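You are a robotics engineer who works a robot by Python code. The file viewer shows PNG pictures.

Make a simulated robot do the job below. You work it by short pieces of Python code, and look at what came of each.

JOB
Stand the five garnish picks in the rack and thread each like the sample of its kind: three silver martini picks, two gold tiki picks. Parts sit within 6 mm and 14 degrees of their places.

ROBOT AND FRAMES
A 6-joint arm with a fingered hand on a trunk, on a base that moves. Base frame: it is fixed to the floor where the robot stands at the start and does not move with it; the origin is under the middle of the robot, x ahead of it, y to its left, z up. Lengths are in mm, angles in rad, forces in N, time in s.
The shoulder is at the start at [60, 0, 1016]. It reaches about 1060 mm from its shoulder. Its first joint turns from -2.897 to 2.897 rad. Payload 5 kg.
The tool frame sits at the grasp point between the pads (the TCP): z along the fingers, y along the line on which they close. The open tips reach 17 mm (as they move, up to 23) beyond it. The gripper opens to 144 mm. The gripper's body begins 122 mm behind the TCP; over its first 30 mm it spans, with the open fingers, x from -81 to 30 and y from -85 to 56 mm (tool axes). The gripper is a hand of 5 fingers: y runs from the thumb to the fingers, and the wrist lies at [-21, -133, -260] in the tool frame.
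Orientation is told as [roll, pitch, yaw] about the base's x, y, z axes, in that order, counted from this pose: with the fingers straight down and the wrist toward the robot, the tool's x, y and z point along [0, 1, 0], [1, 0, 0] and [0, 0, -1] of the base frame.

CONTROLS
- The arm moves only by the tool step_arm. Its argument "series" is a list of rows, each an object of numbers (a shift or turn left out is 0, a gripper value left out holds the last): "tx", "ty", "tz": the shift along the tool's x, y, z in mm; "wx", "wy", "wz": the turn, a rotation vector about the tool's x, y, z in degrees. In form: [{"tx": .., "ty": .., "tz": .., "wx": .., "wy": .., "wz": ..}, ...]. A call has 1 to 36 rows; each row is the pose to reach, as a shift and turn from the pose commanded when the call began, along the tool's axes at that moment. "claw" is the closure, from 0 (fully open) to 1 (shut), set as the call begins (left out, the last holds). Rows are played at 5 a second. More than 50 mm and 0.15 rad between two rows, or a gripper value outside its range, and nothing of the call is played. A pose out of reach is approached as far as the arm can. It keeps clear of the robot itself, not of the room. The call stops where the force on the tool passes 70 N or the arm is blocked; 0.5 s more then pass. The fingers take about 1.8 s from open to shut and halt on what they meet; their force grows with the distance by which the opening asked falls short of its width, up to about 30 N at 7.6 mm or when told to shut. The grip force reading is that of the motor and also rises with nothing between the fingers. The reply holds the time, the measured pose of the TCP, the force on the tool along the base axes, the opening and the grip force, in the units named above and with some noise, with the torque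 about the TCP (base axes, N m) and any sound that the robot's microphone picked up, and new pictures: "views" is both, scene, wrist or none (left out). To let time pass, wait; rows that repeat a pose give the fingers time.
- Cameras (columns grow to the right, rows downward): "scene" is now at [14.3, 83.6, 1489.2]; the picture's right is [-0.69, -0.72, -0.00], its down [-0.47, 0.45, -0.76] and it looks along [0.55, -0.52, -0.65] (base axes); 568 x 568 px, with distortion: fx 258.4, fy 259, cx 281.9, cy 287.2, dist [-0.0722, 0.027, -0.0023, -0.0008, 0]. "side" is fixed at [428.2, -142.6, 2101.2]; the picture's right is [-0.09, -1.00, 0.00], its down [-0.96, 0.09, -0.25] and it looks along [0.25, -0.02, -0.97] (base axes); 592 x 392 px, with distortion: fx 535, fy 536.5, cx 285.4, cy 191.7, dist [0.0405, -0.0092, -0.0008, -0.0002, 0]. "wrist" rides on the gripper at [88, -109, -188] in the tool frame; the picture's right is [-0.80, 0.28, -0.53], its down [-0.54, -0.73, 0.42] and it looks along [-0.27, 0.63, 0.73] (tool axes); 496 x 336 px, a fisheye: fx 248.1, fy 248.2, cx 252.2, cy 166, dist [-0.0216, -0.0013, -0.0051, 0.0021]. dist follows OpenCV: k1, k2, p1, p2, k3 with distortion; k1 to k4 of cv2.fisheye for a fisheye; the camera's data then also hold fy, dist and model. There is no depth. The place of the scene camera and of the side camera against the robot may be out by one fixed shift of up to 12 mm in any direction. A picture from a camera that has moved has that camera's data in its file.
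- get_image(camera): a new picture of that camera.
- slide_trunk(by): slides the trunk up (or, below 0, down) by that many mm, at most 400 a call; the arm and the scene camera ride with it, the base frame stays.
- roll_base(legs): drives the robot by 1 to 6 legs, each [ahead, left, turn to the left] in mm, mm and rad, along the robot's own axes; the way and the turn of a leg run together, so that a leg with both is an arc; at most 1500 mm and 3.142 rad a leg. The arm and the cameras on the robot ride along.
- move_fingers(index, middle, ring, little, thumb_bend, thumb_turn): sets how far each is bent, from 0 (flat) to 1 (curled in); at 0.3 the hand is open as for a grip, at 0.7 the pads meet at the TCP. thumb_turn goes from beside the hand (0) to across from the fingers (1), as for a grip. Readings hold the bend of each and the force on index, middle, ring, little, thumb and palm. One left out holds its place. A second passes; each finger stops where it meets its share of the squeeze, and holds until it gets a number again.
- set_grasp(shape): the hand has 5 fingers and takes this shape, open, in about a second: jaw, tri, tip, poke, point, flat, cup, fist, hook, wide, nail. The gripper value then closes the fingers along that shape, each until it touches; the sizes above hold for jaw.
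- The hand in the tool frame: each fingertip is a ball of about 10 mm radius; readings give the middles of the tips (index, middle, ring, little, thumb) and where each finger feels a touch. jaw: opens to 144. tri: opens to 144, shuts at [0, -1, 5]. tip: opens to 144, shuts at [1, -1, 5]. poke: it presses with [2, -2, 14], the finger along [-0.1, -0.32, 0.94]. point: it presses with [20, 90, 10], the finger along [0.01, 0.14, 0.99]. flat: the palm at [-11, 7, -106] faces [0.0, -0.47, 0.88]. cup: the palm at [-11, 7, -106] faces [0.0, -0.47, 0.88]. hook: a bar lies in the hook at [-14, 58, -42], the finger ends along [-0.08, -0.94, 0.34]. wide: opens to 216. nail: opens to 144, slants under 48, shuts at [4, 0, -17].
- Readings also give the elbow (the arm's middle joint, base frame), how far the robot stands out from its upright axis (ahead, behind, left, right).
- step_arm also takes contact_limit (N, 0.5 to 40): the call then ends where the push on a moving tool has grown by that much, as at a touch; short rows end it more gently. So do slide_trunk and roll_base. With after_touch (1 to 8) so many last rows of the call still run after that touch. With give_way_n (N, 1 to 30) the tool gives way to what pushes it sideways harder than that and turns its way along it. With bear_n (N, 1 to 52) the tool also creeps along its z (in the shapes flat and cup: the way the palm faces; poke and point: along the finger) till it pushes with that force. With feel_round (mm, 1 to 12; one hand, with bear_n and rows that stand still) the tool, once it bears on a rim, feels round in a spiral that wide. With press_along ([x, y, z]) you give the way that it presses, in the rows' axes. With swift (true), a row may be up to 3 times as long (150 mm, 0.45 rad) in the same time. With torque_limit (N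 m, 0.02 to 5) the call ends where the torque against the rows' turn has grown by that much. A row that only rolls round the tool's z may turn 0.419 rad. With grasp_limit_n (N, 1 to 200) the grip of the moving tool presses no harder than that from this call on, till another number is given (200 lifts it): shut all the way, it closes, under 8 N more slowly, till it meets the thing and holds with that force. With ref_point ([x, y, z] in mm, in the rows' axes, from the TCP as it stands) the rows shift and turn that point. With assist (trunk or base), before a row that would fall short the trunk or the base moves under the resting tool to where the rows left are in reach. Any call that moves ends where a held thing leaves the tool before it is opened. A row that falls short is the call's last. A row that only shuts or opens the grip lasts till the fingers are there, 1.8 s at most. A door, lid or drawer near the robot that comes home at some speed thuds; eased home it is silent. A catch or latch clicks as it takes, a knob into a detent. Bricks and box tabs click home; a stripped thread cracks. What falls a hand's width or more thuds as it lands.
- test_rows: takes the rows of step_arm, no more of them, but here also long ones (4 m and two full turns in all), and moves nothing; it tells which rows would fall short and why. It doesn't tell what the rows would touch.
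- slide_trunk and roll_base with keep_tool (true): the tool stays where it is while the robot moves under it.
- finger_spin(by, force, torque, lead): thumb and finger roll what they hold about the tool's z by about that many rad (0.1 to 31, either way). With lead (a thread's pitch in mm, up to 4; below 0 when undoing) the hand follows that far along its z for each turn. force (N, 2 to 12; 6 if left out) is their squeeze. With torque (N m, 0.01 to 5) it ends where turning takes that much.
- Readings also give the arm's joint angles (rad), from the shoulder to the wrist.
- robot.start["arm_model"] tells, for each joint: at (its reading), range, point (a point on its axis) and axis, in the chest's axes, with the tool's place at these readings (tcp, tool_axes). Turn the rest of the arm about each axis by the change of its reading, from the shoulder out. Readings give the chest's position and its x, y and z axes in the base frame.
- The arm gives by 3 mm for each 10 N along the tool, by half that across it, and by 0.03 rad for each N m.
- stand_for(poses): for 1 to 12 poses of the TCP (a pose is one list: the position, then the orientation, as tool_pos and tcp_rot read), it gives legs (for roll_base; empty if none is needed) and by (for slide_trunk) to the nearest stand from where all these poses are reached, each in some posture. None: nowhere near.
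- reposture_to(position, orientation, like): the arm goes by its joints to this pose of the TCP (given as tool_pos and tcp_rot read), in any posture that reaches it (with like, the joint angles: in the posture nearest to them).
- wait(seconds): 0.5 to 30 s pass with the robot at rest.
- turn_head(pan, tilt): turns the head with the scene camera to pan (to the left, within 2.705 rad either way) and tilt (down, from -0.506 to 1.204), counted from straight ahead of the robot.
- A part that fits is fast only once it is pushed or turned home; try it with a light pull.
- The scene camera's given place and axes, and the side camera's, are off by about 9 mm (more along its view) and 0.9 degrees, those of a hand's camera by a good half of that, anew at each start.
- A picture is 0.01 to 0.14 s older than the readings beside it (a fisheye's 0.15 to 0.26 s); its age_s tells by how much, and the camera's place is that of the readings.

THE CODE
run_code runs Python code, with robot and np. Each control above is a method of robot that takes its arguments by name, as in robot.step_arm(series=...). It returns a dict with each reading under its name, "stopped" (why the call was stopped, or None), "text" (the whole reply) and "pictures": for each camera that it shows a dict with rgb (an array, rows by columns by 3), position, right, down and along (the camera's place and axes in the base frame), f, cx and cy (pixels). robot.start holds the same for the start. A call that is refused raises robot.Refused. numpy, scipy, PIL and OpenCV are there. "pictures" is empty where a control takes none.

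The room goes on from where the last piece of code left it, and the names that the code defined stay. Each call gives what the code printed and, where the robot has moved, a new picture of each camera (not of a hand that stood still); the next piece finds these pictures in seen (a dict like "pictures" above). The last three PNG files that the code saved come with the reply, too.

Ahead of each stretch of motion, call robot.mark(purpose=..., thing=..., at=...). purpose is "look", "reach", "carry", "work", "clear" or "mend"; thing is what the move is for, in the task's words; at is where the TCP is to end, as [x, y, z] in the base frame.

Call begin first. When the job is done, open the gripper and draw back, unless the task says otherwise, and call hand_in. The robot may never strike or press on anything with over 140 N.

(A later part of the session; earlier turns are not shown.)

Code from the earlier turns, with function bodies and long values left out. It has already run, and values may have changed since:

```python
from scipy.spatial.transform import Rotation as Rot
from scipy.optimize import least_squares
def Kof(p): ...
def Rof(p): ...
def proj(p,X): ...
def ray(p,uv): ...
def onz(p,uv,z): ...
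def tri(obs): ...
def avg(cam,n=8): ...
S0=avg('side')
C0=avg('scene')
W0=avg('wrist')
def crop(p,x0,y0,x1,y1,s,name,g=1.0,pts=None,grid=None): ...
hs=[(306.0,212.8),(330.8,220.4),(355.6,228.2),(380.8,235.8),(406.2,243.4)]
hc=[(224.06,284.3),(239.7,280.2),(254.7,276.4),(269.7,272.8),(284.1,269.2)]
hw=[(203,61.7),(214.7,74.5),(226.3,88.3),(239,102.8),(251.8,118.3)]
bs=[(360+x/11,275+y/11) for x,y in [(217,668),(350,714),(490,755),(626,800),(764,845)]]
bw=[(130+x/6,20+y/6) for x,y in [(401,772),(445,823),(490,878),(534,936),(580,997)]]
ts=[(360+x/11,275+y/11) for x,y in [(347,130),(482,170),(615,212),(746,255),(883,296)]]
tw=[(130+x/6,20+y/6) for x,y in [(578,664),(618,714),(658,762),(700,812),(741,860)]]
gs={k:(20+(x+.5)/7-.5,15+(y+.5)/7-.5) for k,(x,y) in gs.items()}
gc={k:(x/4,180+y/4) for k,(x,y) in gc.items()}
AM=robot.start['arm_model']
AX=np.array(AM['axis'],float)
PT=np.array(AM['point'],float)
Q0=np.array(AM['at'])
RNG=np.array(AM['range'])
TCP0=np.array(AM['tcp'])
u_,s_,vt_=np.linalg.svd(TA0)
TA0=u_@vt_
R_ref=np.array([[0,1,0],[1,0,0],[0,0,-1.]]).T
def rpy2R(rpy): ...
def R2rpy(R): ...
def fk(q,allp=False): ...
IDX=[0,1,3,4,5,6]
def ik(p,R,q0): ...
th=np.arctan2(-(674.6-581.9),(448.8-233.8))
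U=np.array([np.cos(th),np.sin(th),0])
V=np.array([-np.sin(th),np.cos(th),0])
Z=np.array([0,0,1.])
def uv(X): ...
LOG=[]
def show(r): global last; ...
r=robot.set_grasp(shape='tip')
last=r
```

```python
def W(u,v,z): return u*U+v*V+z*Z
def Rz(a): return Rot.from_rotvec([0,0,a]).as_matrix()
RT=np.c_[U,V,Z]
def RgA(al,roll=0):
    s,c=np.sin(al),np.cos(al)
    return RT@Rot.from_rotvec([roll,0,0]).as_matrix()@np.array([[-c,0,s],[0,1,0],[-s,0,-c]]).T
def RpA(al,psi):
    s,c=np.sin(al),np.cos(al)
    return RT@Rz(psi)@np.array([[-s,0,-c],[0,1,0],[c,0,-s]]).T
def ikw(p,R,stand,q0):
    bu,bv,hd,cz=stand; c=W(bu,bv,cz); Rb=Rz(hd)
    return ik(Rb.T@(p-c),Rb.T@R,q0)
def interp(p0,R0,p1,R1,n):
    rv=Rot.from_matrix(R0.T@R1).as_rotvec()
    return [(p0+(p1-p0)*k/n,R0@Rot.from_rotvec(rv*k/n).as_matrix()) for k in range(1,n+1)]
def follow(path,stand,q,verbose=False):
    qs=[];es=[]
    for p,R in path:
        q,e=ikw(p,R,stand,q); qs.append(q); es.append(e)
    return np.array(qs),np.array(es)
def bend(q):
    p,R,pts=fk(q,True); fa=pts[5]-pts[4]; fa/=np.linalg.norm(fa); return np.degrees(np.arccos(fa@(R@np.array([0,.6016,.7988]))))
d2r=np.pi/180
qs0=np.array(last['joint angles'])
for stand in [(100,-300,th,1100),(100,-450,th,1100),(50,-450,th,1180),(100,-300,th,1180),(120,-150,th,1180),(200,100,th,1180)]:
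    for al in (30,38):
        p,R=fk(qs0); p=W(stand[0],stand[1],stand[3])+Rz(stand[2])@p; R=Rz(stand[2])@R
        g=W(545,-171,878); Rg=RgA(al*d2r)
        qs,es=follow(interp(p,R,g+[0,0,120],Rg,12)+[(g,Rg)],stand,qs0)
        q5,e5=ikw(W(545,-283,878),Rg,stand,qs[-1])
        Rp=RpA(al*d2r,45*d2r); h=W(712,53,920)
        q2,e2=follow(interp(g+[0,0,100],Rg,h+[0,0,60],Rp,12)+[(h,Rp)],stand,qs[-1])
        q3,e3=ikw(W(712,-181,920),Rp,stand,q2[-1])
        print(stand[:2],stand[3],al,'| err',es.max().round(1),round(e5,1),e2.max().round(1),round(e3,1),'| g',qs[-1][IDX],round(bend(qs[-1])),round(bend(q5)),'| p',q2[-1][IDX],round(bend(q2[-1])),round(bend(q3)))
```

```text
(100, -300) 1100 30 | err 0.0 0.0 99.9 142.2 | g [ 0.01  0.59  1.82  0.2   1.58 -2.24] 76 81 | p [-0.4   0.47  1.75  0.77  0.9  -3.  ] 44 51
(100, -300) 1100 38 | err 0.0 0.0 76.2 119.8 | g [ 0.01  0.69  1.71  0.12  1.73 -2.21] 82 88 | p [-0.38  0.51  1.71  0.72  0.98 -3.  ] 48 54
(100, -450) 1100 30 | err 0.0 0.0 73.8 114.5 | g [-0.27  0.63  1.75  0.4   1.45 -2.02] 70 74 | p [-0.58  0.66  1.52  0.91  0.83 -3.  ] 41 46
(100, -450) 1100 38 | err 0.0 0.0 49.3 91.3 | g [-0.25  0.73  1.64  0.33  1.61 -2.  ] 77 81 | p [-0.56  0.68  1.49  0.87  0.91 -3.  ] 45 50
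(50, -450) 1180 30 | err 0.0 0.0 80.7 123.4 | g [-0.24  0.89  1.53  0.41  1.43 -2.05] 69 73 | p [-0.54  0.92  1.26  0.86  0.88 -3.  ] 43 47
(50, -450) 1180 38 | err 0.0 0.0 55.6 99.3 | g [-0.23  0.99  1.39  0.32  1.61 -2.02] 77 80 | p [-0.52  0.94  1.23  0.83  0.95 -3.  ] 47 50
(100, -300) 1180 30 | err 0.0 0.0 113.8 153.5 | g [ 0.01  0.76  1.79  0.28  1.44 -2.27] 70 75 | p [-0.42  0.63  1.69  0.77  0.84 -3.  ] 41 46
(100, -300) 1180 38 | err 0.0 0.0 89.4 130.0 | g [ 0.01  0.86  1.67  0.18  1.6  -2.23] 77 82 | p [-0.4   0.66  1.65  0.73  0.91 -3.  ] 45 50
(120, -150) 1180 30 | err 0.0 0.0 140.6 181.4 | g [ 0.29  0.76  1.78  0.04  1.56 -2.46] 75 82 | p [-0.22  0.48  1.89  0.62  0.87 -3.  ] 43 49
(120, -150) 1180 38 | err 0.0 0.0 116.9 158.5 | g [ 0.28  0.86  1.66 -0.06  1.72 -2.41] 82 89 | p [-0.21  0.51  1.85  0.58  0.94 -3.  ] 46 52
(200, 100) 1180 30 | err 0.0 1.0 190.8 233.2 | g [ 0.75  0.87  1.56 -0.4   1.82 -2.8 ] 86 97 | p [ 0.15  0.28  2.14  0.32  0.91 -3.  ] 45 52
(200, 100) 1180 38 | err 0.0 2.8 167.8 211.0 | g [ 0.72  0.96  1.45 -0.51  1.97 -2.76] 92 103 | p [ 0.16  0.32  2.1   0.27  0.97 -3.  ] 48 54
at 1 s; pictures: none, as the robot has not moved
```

```python
def allik(p,R,stand,n=24,seed=0):
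    rs=np.random.RandomState(seed); sols=[]
    for i in range(n):
        q0=np.array([0,0.7,0,1.6,rs.uniform(-2.5,2.5),rs.uniform(-2.5,2.5),rs.uniform(-2.8,2.8)])
        q,e=ikw(p,R,stand,q0)
        if e<0.5 and all(np.abs(q-s).max()>0.05 for s in sols) and abs(q[0])<1.7: sols.append(q)
    return sols
al=36*d2r
for stand in [(0,0,0,1150),(150,0,th,1150),(100,-300,th,1150),(200,300,th,1150)]:
    print('STAND',stand)
    for nm,p,R in [('g1',W(555,-171,878),RgA(al)),('g5',W(555,-283,878),RgA(al))]+[('h%d psi%d'%(i,ps),W(712,v,925),RpA(al,ps*d2r)) for i,v in ((1,53),(5,-181)) for ps in (0,45,90)]:
        print(nm,[ (s[IDX].round(2).tolist(),round(bend(s))) for s in allik(p,R,stand,10)])
```

```text
STAND (0, 0, 0, 1150)
g1 [([0.86, 1.33, 0.64, -0.68, 2.58, -2.86], 113), ([0.86, 1.33, 0.64, -1.72, -2.58, 2.38], 113)]
g5 []
h1 psi0 [([0.63, 0.57, 2.02, -1.06, -1.0, -0.29], 49), ([0.63, 0.57, 2.02, 1.55, 1.0, 2.32], 49)]
h1 psi45 [([0.73, 0.93, 1.35, 0.48, 1.76, 2.27], 84), ([0.73, 0.93, 1.35, -1.58, -1.76, 0.21], 84)]
h1 psi90 []
h5 psi0 [([1.04, 0.76, 1.67, -1.42, -1.29, 0.01], 63), ([1.04, 0.76, 1.67, 1.0, 1.29, 2.44], 63)]
h5 psi45 [([1.03, 1.33, 0.58, -0.03, 2.41, 2.04], 108), ([1.03, 1.33, 0.58, -1.35, -2.41, 0.72], 108)]
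h5 psi90 []
STAND (150, 0, np.float64(-0.4070789848611641), 1150)
g1 [([0.53, 0.86, 1.55, -0.33, 1.91, -2.63], 90), ([0.53, 0.86, 1.55, -2.24, -1.91, 1.74], 90)]
g5 [([0.68, 1.01, 1.25, -0.58, 2.16, -2.84], 100), ([0.68, 1.01, 1.25, -2.21, -2.16, 1.81], 100)]
h1 psi0 [([0.26, 0.32, 2.5, 1.66, 1.1, 2.02], 54), ([0.26, 0.32, 2.5, -0.89, -1.1, -0.53], 54)]
h1 psi45 [([0.38, 0.61, 1.96, 0.55, 1.6, 2.06], 77), ([0.38, 0.61, 1.96, -1.64, -1.6, -0.13], 77)]
h1 psi90 [([0.23, 0.94, 1.31, -0.32, 2.33, 1.59], 105), ([0.23, 0.95, 1.31, -1.74, -2.33, 0.17], 105)]
h5 psi0 [([0.8, 0.52, 2.13, 0.96, 1.34, 2.15], 65), ([0.8, 0.52, 2.13, -1.42, -1.34, -0.23], 65)]
h5 psi45 [([0.74, 0.86, 1.47, 0.06, 2.04, 1.89], 95), ([0.74, 0.86, 1.47, -1.72, -2.04, 0.11], 95)]
h5 psi90 []
STAND (100, -300, np.float64(-0.4070789848611641), 1150)
g1 [([0.01, 0.79, 1.68, 0.17, 1.63, -2.23], 78), ([0.01, 0.79, 1.68, -2.0, -1.63, 1.89], 78)]
g5 [([0.2, 0.81, 1.63, -0.01, 1.74, -2.37], 83), ([0.2, 0.81, 1.63, -2.08, -1.74, 1.85], 83)]
h1 psi0 [([-0.55, 0.48, 2.2, 2.66, 0.74, 1.94], 36), ([-0.55, 0.48, 2.2, -0.1, -0.74, -0.82], 36)]
h1 psi45 [([-0.23, 0.66, 1.86, 1.14, 1.21, 2.37], 59), ([-0.23, 0.66, 1.86, -1.34, -1.21, -0.11], 59)]
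h1 psi90 [([-0.22, 1.09, 1.03, 0.16, 2.11, 2.1], 98), ([-0.22, 1.09, 1.03, -1.54, -2.11, 0.4], 98)]
h5 psi0 [([0.04, 0.38, 2.39, 1.88, 0.99, 2.07], 49), ([0.04, 0.38, 2.39, -0.73, -0.99, -0.54], 49)]
h5 psi45 [([0.23, 0.66, 1.86, 0.68, 1.53, 2.18], 74), ([0.22, 0.66, 1.86, -1.56, -1.53, -0.07], 74)]
h5 psi90 [([0.12, 1.05, 1.11, -0.26, 2.39, 1.68], 107), ([0.12, 1.05, 1.11, -1.6, -2.39, 0.34], 107)]
STAND (200, 300, np.float64(-0.4070789848611641), 1150)
g1 []
g5 []
h1 psi0 [([0.98, 0.55, 2.07, 0.76, 1.46, 2.11], 70), ([0.98, 0.55, 2.07, -1.54, -1.46, -0.19], 70)]
h1 psi45 [([0.87, 0.89, 1.42, -0.11, 2.17, 1.76], 100), ([0.87, 0.89, 1.42, -1.74, -2.17, 0.13], 100)]
h1 psi90 []
h5 psi0 [([1.18, 0.98, 1.24, 0.39, 1.86, 2.23], 88), ([1.18, 0.98, 1.24, -1.58, -1.86, 0.27], 88)]
h5 psi45 []
h5 psi90 []
at 1 s; pictures: none, as the robot has not moved
```

```python
al=36*d2r
for stand in [(130,-170,0,1016),(130,-170,0,1100),(120,-100,0,1016),(110,-250,0,1016)]:
    print('STAND',stand)
    for nm,p,R in [('g1',W(555,-171,878),RgA(al)),('g5',W(555,-283,878),RgA(al))]+[('h%d psi%d'%(i,ps),W(712,v,925),RpA(al,ps*d2r)) for i,v,ps in ((1,53,45),(1,53,60),(3,-64,35),(5,-181,20))]:
        q,e=ikw(p,R,stand,np.array([0.3,.7,0,1.6,-1.8,-1.6,1.8 if nm[0]=='g' else 0]))
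        pts=fk(q,True)[2]; c=W(stand[0],stand[1],stand[3])
        print(nm,q[IDX].round(2),round(e,1),round(bend(q)),'elbow',uv(c+pts[3])[0].round(0),'wrist',uv(c+pts[5])[0].round(0))
print(robot.stand_for.__doc__)
print(W(130,-170,0))
```

```text
STAND (130, -170, 0, 1016)
g1 [ 0.69  0.54  1.69 -2.   -2.04  2.04] 0.0 95 elbow [ 393. -206. 1299.] wrist [ 725. -304. 1076.]
g5 [ 0.87  0.64  1.53 -2.01 -2.22  2.04] 0.0 102 elbow [ 403. -255. 1276.] wrist [ 725. -416. 1076.]
h1 psi45 [ 0.48  0.33  1.97 -1.53 -1.52  0.18] 0.0 73 elbow [ 335. -156. 1339.] wrist [ 666. -181. 1095.]
h1 psi60 [ 0.48  0.47  1.75 -1.57 -1.8   0.27] 0.0 85 elbow [ 380. -159. 1314.] wrist [ 729. -185. 1095.]
h3 psi35 [ 0.72  0.28  2.04 -1.54 -1.57  0.16] 0.0 75 elbow [ 314. -187. 1345.] wrist [ 626. -287. 1095.]
h5 psi20 [ 0.94  0.25  2.08 -1.53 -1.53  0.14] 0.0 74 elbow [ 293. -209. 1350.] wrist [ 572. -374. 1095.]
STAND (130, -170, 0, 1100)
g1 [ 0.69  0.69  1.7  -2.1  -1.84  1.87] 0.0 87 elbow [ 429. -217. 1349.] wrist [ 725. -304. 1076.]
g5 [ 0.87  0.78  1.54 -2.14 -2.01  1.87] 0.0 94 elbow [ 432. -269. 1325.] wrist [ 725. -416. 1076.]
h1 psi45 [ 0.48  0.49  1.99 -1.5  -1.44 -0.03] 0.0 70 elbow [ 384. -160. 1395.] wrist [ 666. -181. 1095.]
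h1 psi60 [ 0.48  0.61  1.78 -1.6  -1.69  0.08] 0.0 81 elbow [ 420. -162. 1367.] wrist [ 729. -185. 1095.]
h3 psi35 [ 0.72  0.45  2.06 -1.52 -1.47 -0.06] 0.0 71 elbow [ 365. -203. 1402.] wrist [ 626. -287. 1095.]
h5 psi20 [ 0.94  0.42  2.11 -1.5  -1.44 -0.08] 0.0 69 elbow [ 340. -237. 1407.] wrist [ 572. -374. 1095.]
STAND (120, -100, 0, 1016)
g1 [ 0.8   0.62  1.56 -1.99 -2.17  2.05] 0.0 100 elbow [ 395. -167. 1281.] wrist [ 725. -304. 1076.]
g5 [ 0.96  0.76  1.33 -1.95 -2.39  2.1 ] 0.0 107 elbow [ 406. -218. 1246.] wrist [ 725. -416. 1076.]
h1 psi45 [ 0.62  0.37  1.91 -1.56 -1.66  0.21] 0.0 79 elbow [ 336. -110. 1332.] wrist [ 666. -181. 1095.]
h1 psi60 [ 0.6   0.52  1.68 -1.58 -1.94  0.3 ] 0.0 91 elbow [ 380. -116. 1304.] wrist [ 729. -185. 1095.]
h3 psi35 [ 0.84  0.36  1.92 -1.57 -1.7   0.2 ] 0.0 81 elbow [ 322. -144. 1333.] wrist [ 626. -287. 1095.]
h5 psi20 [ 1.05  0.36  1.93 -1.56 -1.65  0.2 ] 0.0 79 elbow [ 303. -172. 1334.] wrist [ 572. -374. 1095.]
STAND (110, -250, 0, 1016)
g1 [ 0.55  0.55  1.68 -1.94 -1.96  2.1 ] 0.0 92 elbow [ 381. -256. 1297.] wrist [ 725. -304. 1076.]
g5 [ 0.74  0.61  1.58 -1.97 -2.12  2.08] 0.0 98 elbow [ 388. -301. 1283.] wrist [ 725. -416. 1076.]
h1 psi45 [ 0.32  0.37  1.9  -1.49 -1.39  0.2 ] 0.0 67 elbow [ 330. -211. 1331.] wrist [ 666. -181. 1095.]
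h1 psi60 [ 0.34  0.52  1.68 -1.54 -1.69  0.3 ] 0.0 81 elbow [ 374. -210. 1304.] wrist [ 729. -185. 1095.]
h3 psi35 [ 0.54  0.29  2.03 -1.49 -1.41  0.15] 0.0 68 elbow [ 301. -243. 1345.] wrist [ 626. -287. 1095.]
h5 psi20 [ 0.76  0.21  2.13 -1.47 -1.36  0.12] 0.0 66 elbow [ 270. -264. 1354.] wrist [ 572. -374. 1095.]
None
[  52.07 -207.58    0.  ]
at 1 s; pictures: none, as the robot has not moved
```

```python
VIEWS={'S0':S0,'C0':C0,'W0':W0}
POSE={'W0':(np.array(robot.start['tool_pos']),rpy2R(robot.start['tcp_rot']))}
robot.mark(purpose='reach',thing='first silver martini pick',at=[442,-377,878])
r=robot.roll_base(legs=[[15,-215,0]]); last=r
print(r['text'])
def snap(name,n=6,cams=('wrist',)):
    for c in cams:
        ps=[robot.get_image(camera=c)['pictures'][c] for i in range(n if c=='wrist' else 2)]
        q=dict(ps[-1]); q['rgb']=np.mean([p['rgb'].astype(np.float32) for p in ps],0)
        for k in ('position','right','down','along'): q[k]=np.mean([p[k] for p in ps],0)
        q['pstd']=np.std([p['position'] for p in ps],0); q['read']={k:v for k,v in last.items() if k not in('pictures','text')}
        VIEWS[{'wrist':'W','scene':'C','side':'S'}[c]+name]=q
snap('1',6,('wrist','scene'))
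print(VIEWS['W1']['position'],VIEWS['W1']['pstd'],VIEWS['C1']['position'],VIEWS['C1']['pstd'])
```

```text
t: 2.6
tool_pos: [167.8, -643.4, 1157.7]
tcp_rot: [0.002, 0.001, -0.002]
wrist_force: [0.1, 0.4, -0.3]
ft_torque: [-0.08, 0.0, 0.01]
grip_width: 140.0
grip_force: 0.0
shape: tip
bend: [0.32, 0.93, 0.95, 0.96, 0.32, 0.97]
finger forces: [0.1, 0.0, 0.1, 0.0, 0.0, 0.0]
fingertips: [[0.4, 75.2, 5.9], [-13.4, -5.2, -66.3], [-35.7, -9.5, -79.0], [-52.2, -11.2, -86.5], [-0.2, -83.4, 2.7]]
joint angles: [1.658, 0.007, 0.0, 1.538, -0.026, 2.018, -2.295]
elbow: [71.0, -258.9, 1368.6]
trunk travel left (down, up): [-425.0, 165.0]
robot x, y, heading: [15.3, -217.0, 0.002]
stands out: [319.0, 319.0, 319.0, 517.0]
chest position: [13.7, -216.2, 1016.1]
chest axes: [[1.0, 0.0, 0.0005], [0.0, 1.0, 0.0002], [-0.0005, -0.0002, 1.0]]
head pan, tilt: [-0.761, 0.712]
[  61.6 -556.3 1346.3] [0. 0. 0.] [  29.  -131.4 1489.1] [0. 0. 0.]
at 3 s; pictures: scene, wrist, side
```

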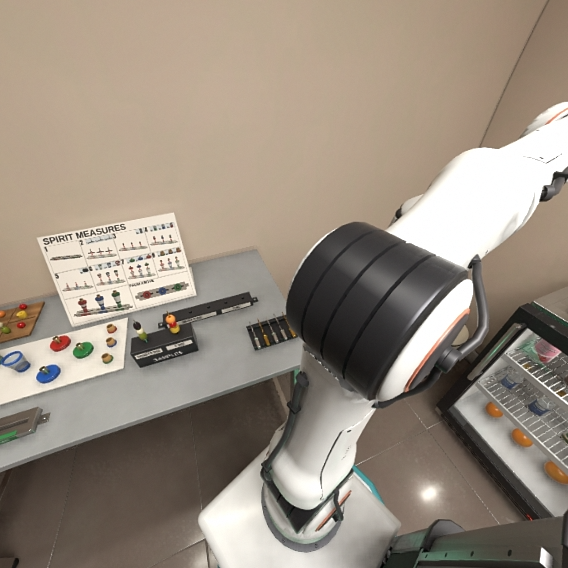

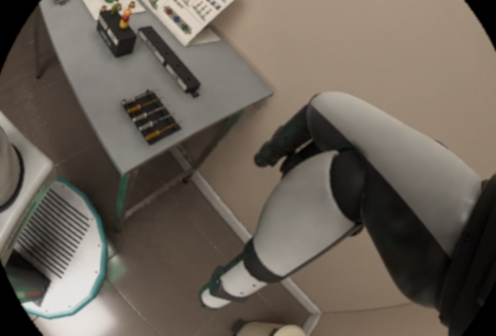

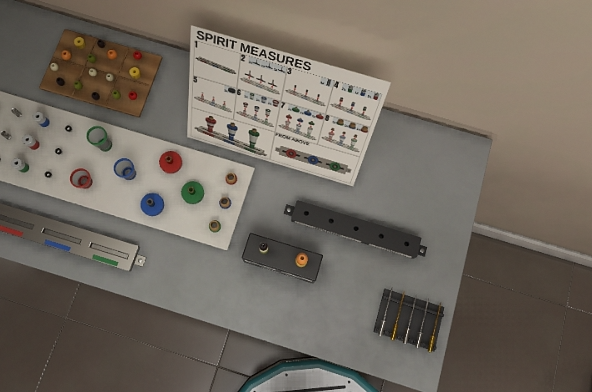

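```python
def chest(r=None):
    r=r or last
    return np.array(r['chest position']),np.array(r['chest axes']).T
def ikc(p,R,q0=None):
    c,Rb=chest()
    return ik(Rb.T@(p-c),Rb.T@R,last['joint angles'] if q0 is None else q0)
al=36*d2r
pl=W(555,-190,1040); Rg=RgA(al)
q,e=ikc(pl,Rg,np.array([0.3,.7,0,1.6,-1.8,-1.6,1.8])); print(q,e,pl,R2rpy(Rg))
# joint-space straight path for a check of the room
c,Rb=chest(); qa=np.array(last['joint angles'])
for s in np.linspace(0,1,9):
    p,R,pts=fk(qa+(q-qa)*s,True); print(uv(c+Rb@p)[0].round(0),uv(c+Rb@(p+R@[88,-109,-188]))[0].round(0))
try:
    r=robot.reposture_to(position=pl.tolist(),orientation=R2rpy(Rg).tolist(),like=q.tolist()); last=r; print(r['text'])
except robot.Refused as ex: print('REFUSED',ex)
```

```text
[ 0.67  0.45  0.    1.42 -1.54 -2.62  2.63] 1.2454474113922508e-13 [ 434.42 -394.21 1040.  ] [0.63 0.   1.16]
[ 409. -524. 1160.] [ 274. -486. 1348.]
[ 396. -646. 1115.] [ 349. -509. 1299.]
[ 454. -759. 1149.] [ 435. -550. 1253.]
[ 595. -798. 1228.] [ 539. -571. 1240.]
[ 773. -703. 1297.] [ 636. -519. 1247.]
[ 886. -486. 1294.] [ 670. -413. 1239.]
[ 855. -255. 1212.] [ 633. -331. 1220.]
[ 705. -143. 1102.] [ 590. -309. 1221.]
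[ 555. -190. 1040.] [ 594. -299. 1244.]
t: 12.4
tool_pos: [434.0, -395.0, 1039.0]
tcp_rot: [0.631, -0.001, 1.165]
wrist_force: [0.6, 1.0, 0.8]
ft_torque: [0.01, -0.02, 0.01]
grip_width: 140.0
grip_force: 0.1
shape: tip
bend: [0.32, 0.93, 0.95, 0.96, 0.32, 0.97]
finger forces: [0.0, 0.0, 0.1, 0.1, 0.1, 0.0]
fingertips: [[0.4, 75.2, 5.9], [-13.4, -5.2, -66.3], [-35.8, -9.9, -78.1], [-52.2, -11.2, -86.5], [-0.2, -83.4, 2.7]]
joint angles: [0.672, 0.442, 0.0, 1.422, -1.541, -2.616, 2.632]
elbow: [219.2, -329.3, 1321.0]
trunk travel left (down, up): [-425.0, 165.0]
robot x, y, heading: [15.3, -217.2, 0.002]
stands out: [584.0, 319.0, 319.0, 428.0]
chest position: [16.2, -216.5, 1016.4]
chest axes: [[1.0, 0.0, -0.0009], [0.0, 1.0, 0.0005], [0.0009, -0.0005, 1.0]]
head pan, tilt: [-0.761, 0.712]
at 12 s; pictures: scene, wrist, side
```

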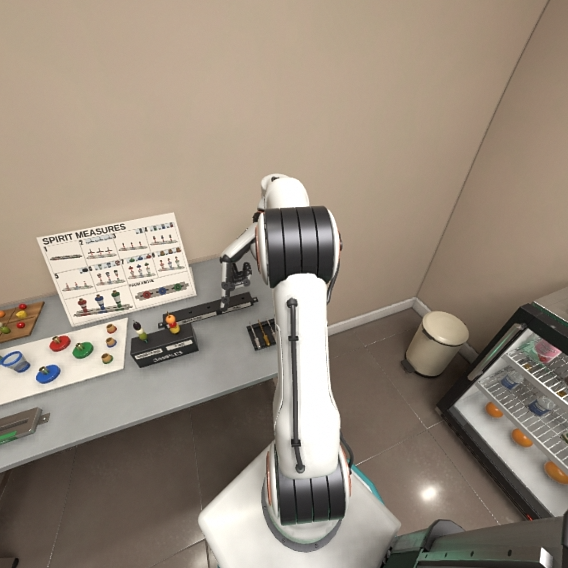

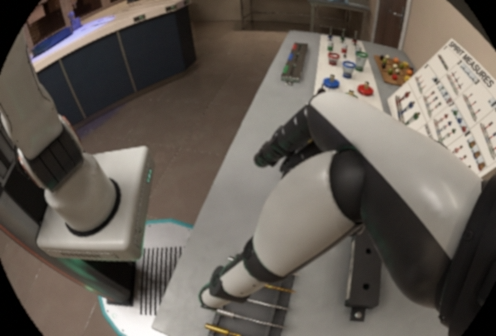

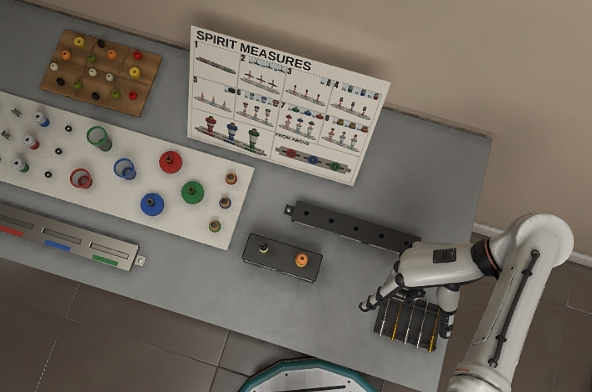

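```python
snap('2',6,('wrist','scene','side'))
def readpose(r): return np.array(r['tool_pos'],float),rpy2R(r['tcp_rot'])
MNT=[]
def addmnt(r,p):
    tp,tR=readpose(r); MNT.append((tR.T@(p['position']-tp),tR.T@Rof(p).T))
addmnt(robot.start,W0); addmnt(VIEWS['W1']['read'],VIEWS['W1']); addmnt(last,VIEWS['W2'])
for a,b in MNT: print(a,Rot.from_matrix(b).as_rotvec()*1000)
CMD=[pl.copy(),Rg.copy()]
def rows_for(path):
    p0,R0=CMD; rows=[]
    for p,R in path:
        t=R0.T@(p-p0); w=np.degrees(Rot.from_matrix(R0.T@R).as_rotvec())
        rows.append(dict(tx=float(t[0]),ty=float(t[1]),tz=float(t[2]),wx=float(w[0]),wy=float(w[1]),wz=float(w[2])))
    return rows
def play(path,**kw):
    global last
    r=robot.step_arm(series=rows_for(path),**kw); last=r
    if r['stopped'] is None: CMD[0]=np.array(path[-1][0],float); CMD[1]=np.array(path[-1][1])
    else: print('STOPPED:',r['stopped'])
    LOG.append({k:v for k,v in r.items() if k!='pictures'})
    return r
def line(p,R,step=30,astep=0.11,start=None,ease=True):
    p0,R0=start or CMD
    rv=Rot.from_matrix(R0.T@R).as_rotvec()
    n=max(1,int(np.ceil(max(np.linalg.norm(p-p0)/step,np.linalg.norm(rv)/astep)*(1.25 if ease else 1))))
    out=[]
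    for k in range(1,n+1):
        s=k/n
        if ease: s=0.5*s+0.5*(3*s*s-2*s**3)
        out.append((p0+(p-p0)*s,R0@Rot.from_rotvec(rv*s).as_matrix()))
    return out
def brief(r=None):
    r=r or last
    print('t',r['t'],'uvz',uv(r['tool_pos'])[0].round(1),'cmd',uv(CMD[0])[0].round(1),'F',r['wrist_force'],'w',r['grip_width'],'gf',r['grip_force'],'ff',r['finger forces'],'idx',r['fingertips'][0],'thb',r['fingertips'][4],'stop',r['stopped'])
r=play(line(W(555,-175,965),Rg),claw=0.85); print(r['text'])
snap('3',6,('wrist','scene','side')); addmnt(last,VIEWS['W3'])
crop(VIEWS['W3'],130,130,370,336,5,'a.png',0.8)
```

```text
[  87.47 -108.66 -187.4 ] [-611.14  802.95 2479.48]
[  87.26 -106.56 -188.32] [-611.42  803.72 2480.73]
[  89.22 -107.61 -188.83] [-612.48  802.34 2483.48]
t: 13.7
tool_pos: [440.4, -379.8, 963.3]
tcp_rot: [0.632, -0.001, 1.164]
wrist_force: [0.8, -0.2, -0.3]
ft_torque: [0.02, 0.01, 0.02]
grip_width: 68.1
grip_force: 0.0
shape: tip
bend: [0.54, 0.93, 0.95, 0.96, 0.46, 0.99]
finger forces: [0.0, 0.0, 0.0, 0.1, 0.0, 0.0]
fingertips: [[-0.6, 36.9, 6.5], [-13.5, -5.8, -67.1], [-35.8, -9.9, -78.1], [-52.2, -11.2, -86.5], [-0.5, -50.6, 5.2]]
joint angles: [0.648, 0.494, 0.0, 1.536, -1.785, -2.307, 2.337]
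elbow: [235.5, -337.7, 1310.1]
joints allow a turn about the tool's z of: [1.047, -0.349]
trunk travel left (down, up): [-425.0, 165.0]
robot x, y, heading: [15.3, -217.2, 0.002]
stands out: [589.0, 319.0, 319.0, 411.0]
chest position: [16.2, -216.5, 1016.4]
chest axes: [[1.0, -0.0001, -0.0009], [0.0001, 1.0, 0.0005], [0.0009, -0.0005, 1.0]]
head pan, tilt: [-0.761, 0.712]
at 14 s; pictures: scene, wrist, side, a.png
```

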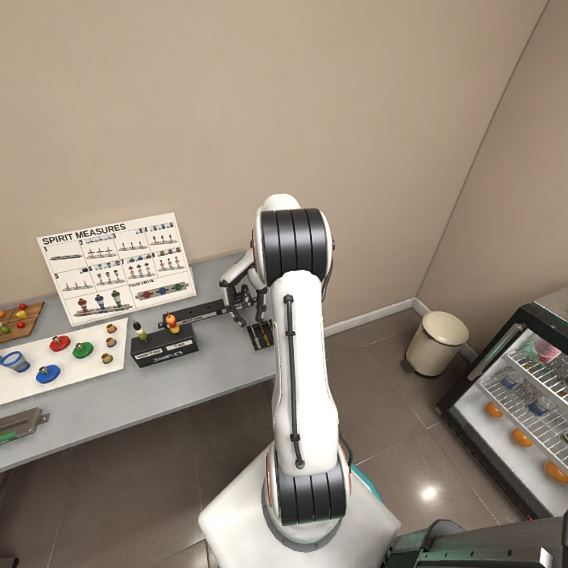

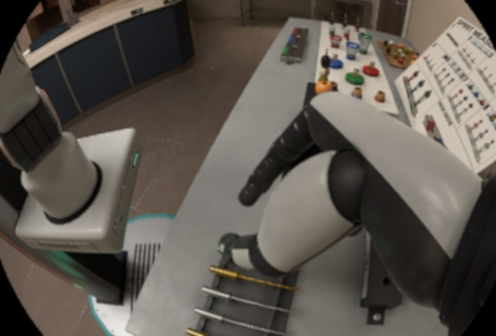

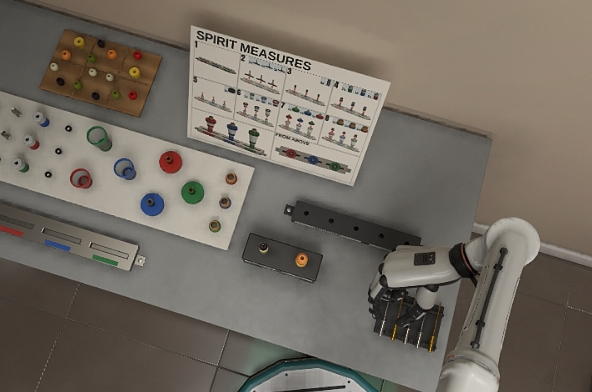

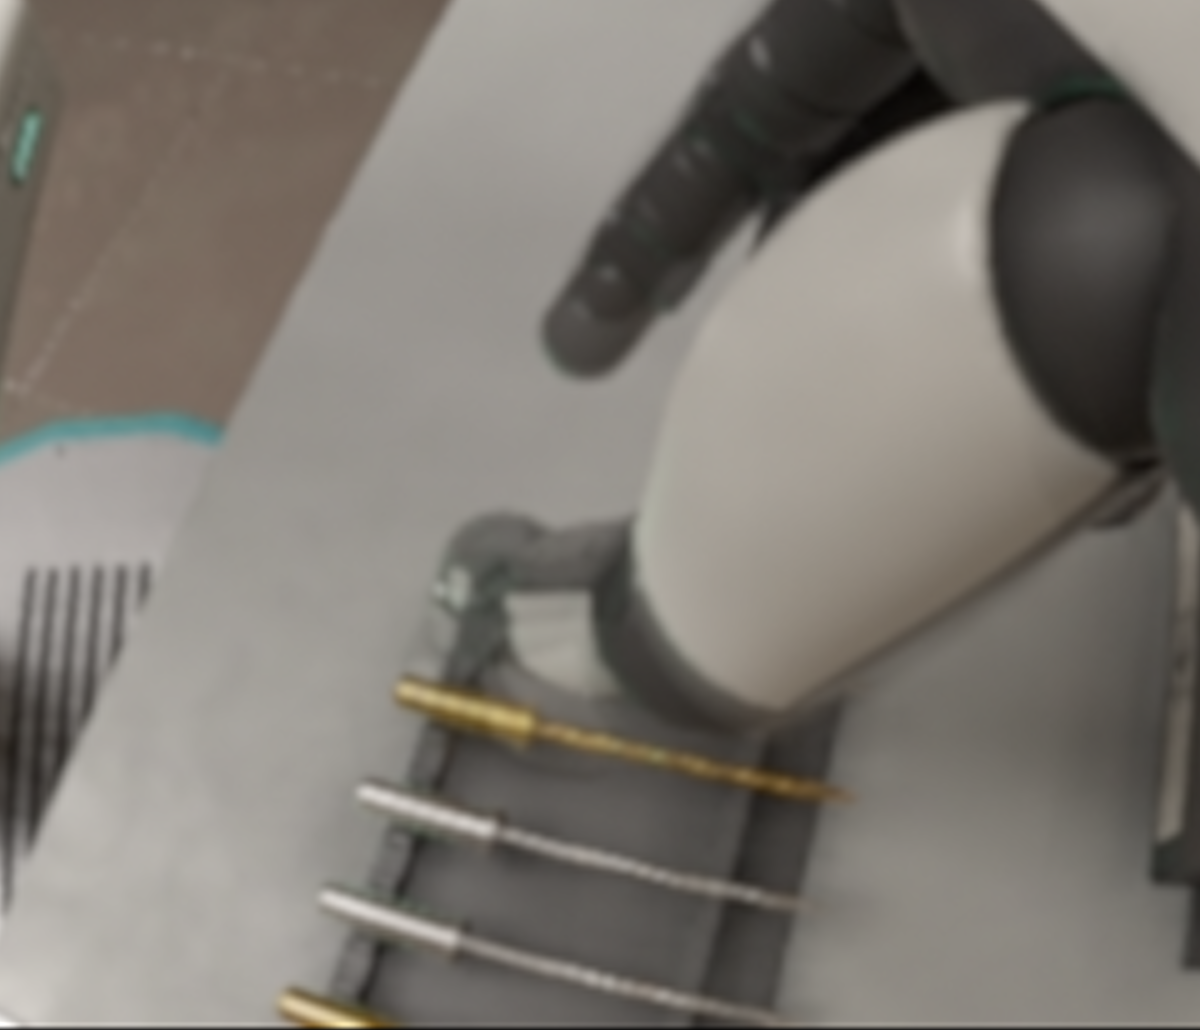

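```python
r=robot.wait(seconds=0.5); last=r; brief()
snap('3',8,('wrist','scene','side'))
print(VIEWS['W3']['position'],VIEWS['W3']['pstd'])
crop(VIEWS['W3'],160,170,330,336,7,'a.png',0.8)
crop(VIEWS['C3'],205,265,295,360,11,'b.png',0.7)
crop(VIEWS['S3'],350,240,470,365,9,'c.png',0.7)
```

```text
t 14.9 uvz [ 555.  -174.4  963.8] cmd [ 555. -175.  965.] F [-0.7, 0.8, -0.2] w 23.6 gf 0.1 ff [0.0, 0.1, 0.1, 0.0, 0.0, 0.1] idx [0.8, 15.2, 4.0] thb [0.8, -17.2, 1.8] stop None
[ 434.6 -496.6 1168.6] [0. 0. 0.]
at 15 s; pictures: scene, wrist, side, a.png, b.png, c.png
```

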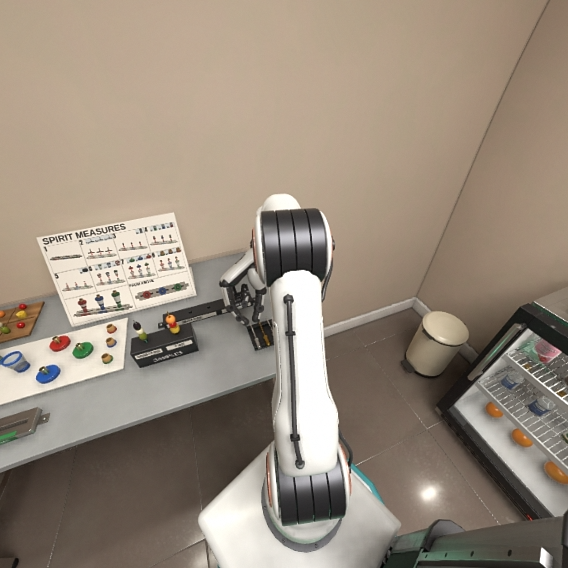

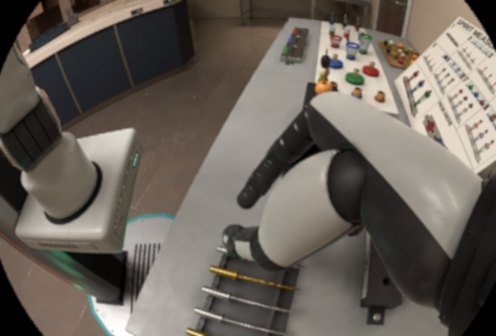

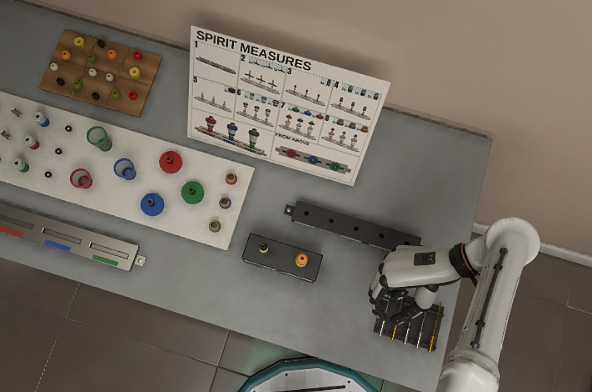

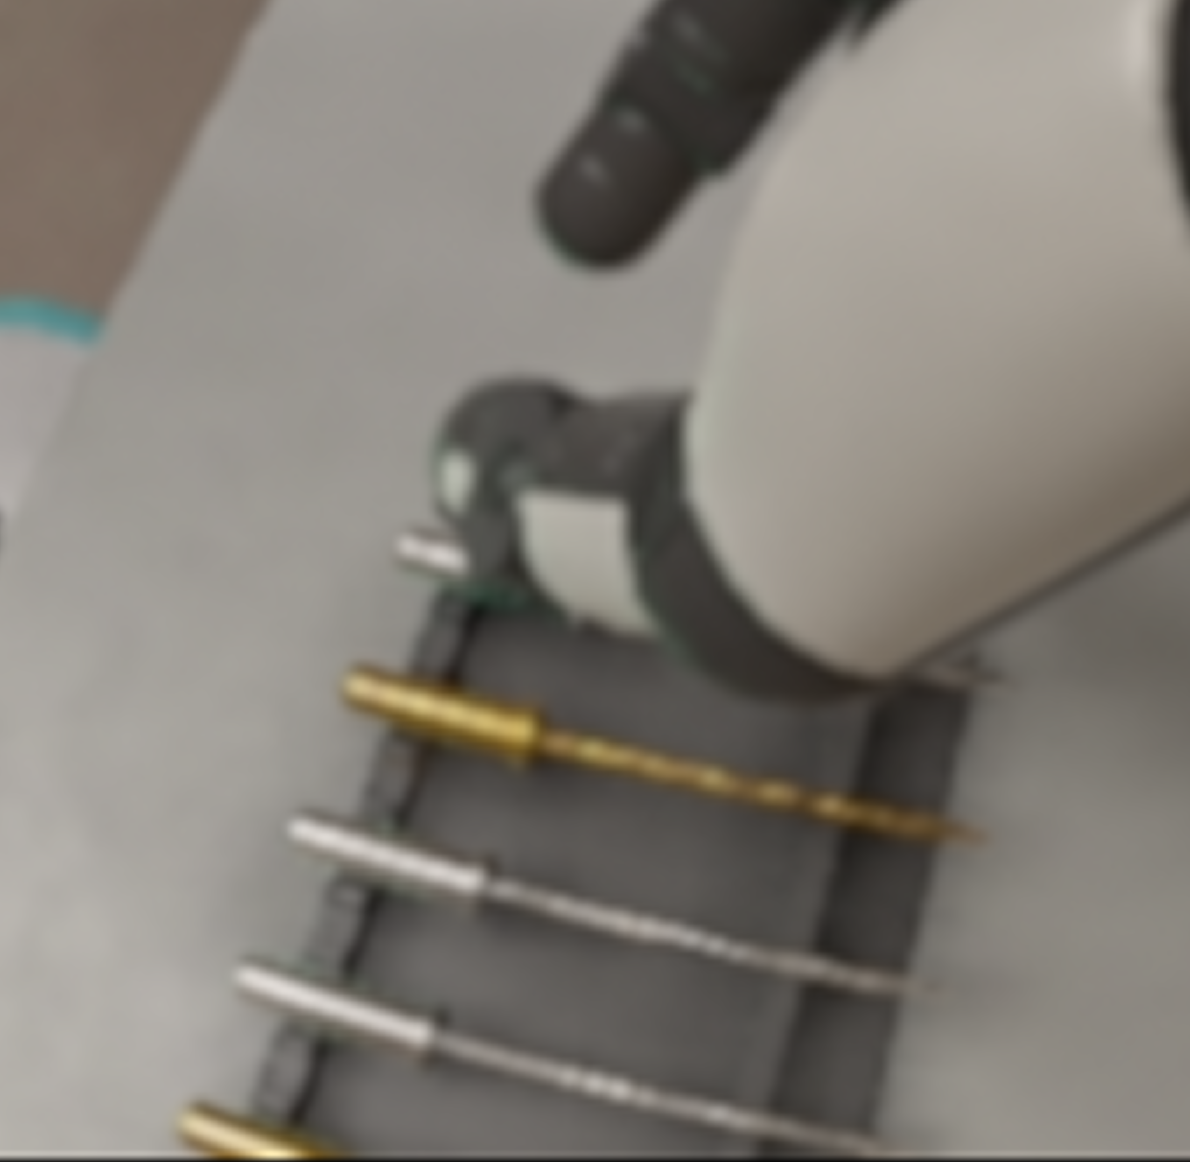

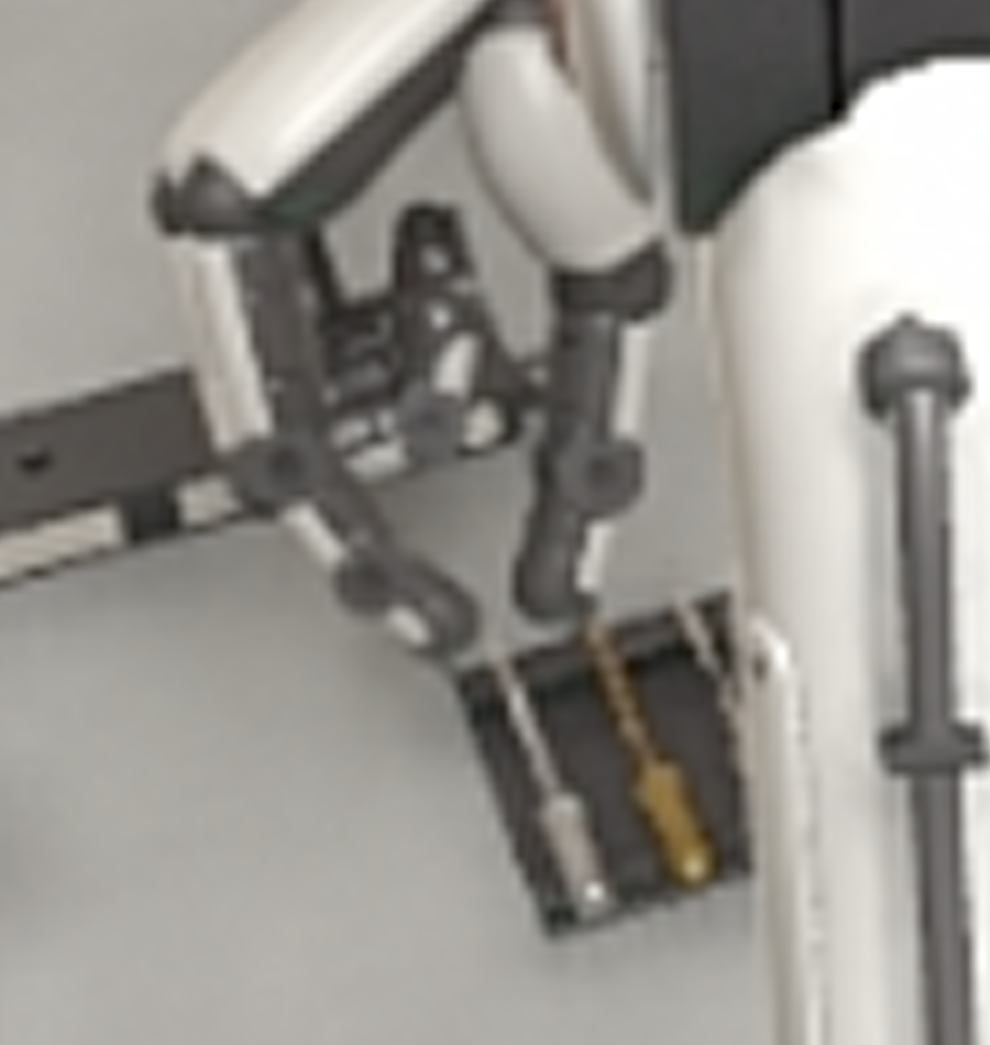

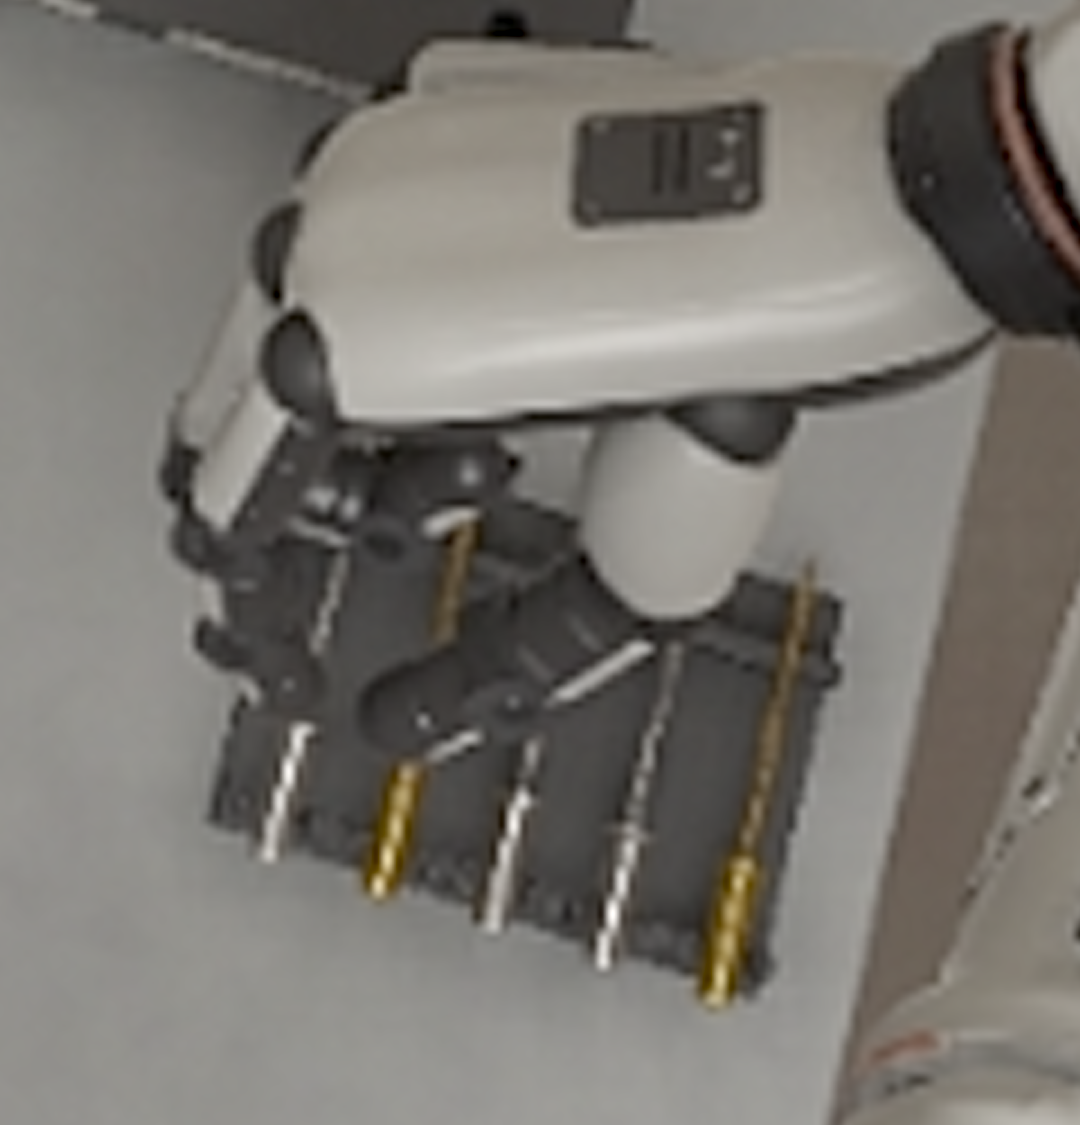

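```python
print(last['text'])
tp,tR=readpose(last)
for v in ('W3','C3','S3'):
    p=VIEWS[v]; print(v,proj(p,[tp+tR@np.array(last['fingertips'][i]) for i in (0,4,1)]+[tp]).round(1).tolist())
for v in ('W0','W1','W2','W3'):
    crop(VIEWS[v],0,0,496,336,2.5,'%s.png'%v,0.8)
crop(VIEWS['W1'],0,0,496,336,2.5,'a.png',0.8)
crop(VIEWS['W2'],248,0,496,336,4,'b.png',0.8)
crop(VIEWS['W3'],248,0,496,336,4,'c.png',0.8)
```

```text
t: 14.9
tool_pos: [440.6, -379.9, 963.8]
tcp_rot: [0.632, 0.0, 1.163]
wrist_force: [-0.7, 0.8, -0.2]
mean force: [-0.13, 0.21, -0.4]
ft_torque: [-0.02, -0.01, -0.03]
grip_width: 23.6
grip_force: 0.1
shape: tip
bend: [0.69, 0.93, 0.96, 0.97, 0.64, 1.0]
finger forces: [0.0, 0.1, 0.1, 0.0, 0.0, 0.1]
fingertips: [[0.8, 15.2, 4.0], [-11.9, -5.1, -67.4], [-34.8, -9.9, -80.6], [-51.7, -11.0, -89.4], [0.8, -17.2, 1.8]]
joint angles: [0.648, 0.492, 0.0, 1.538, -1.787, -2.304, 2.334]
elbow: [234.3, -336.6, 1308.2]
trunk travel left (down, up): [-425.0, 165.0]
robot x, y, heading: [15.3, -217.2, 0.002]
stands out: [589.0, 319.0, 319.0, 411.0]
chest position: [16.3, -216.5, 1016.4]
chest axes: [[1.0, 0.0, -0.0009], [0.0, 1.0, 0.0005], [0.0009, -0.0005, 1.0]]
head pan, tilt: [-0.761, 0.712]
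W3 [[252.9, 205.2], [244.2, 233.0], [309.8, 206.2], [251.3, 217.3]]
C3 [[238.8, 324.0], [250.3, 320.2], [239.7, 296.1], [243.9, 321.1]]
S3 [[391.3, 312.0], [406.8, 316.4], [412.7, 288.9], [399.1, 312.9]]
at 15 s; pictures: a.png, b.png, c.png
```

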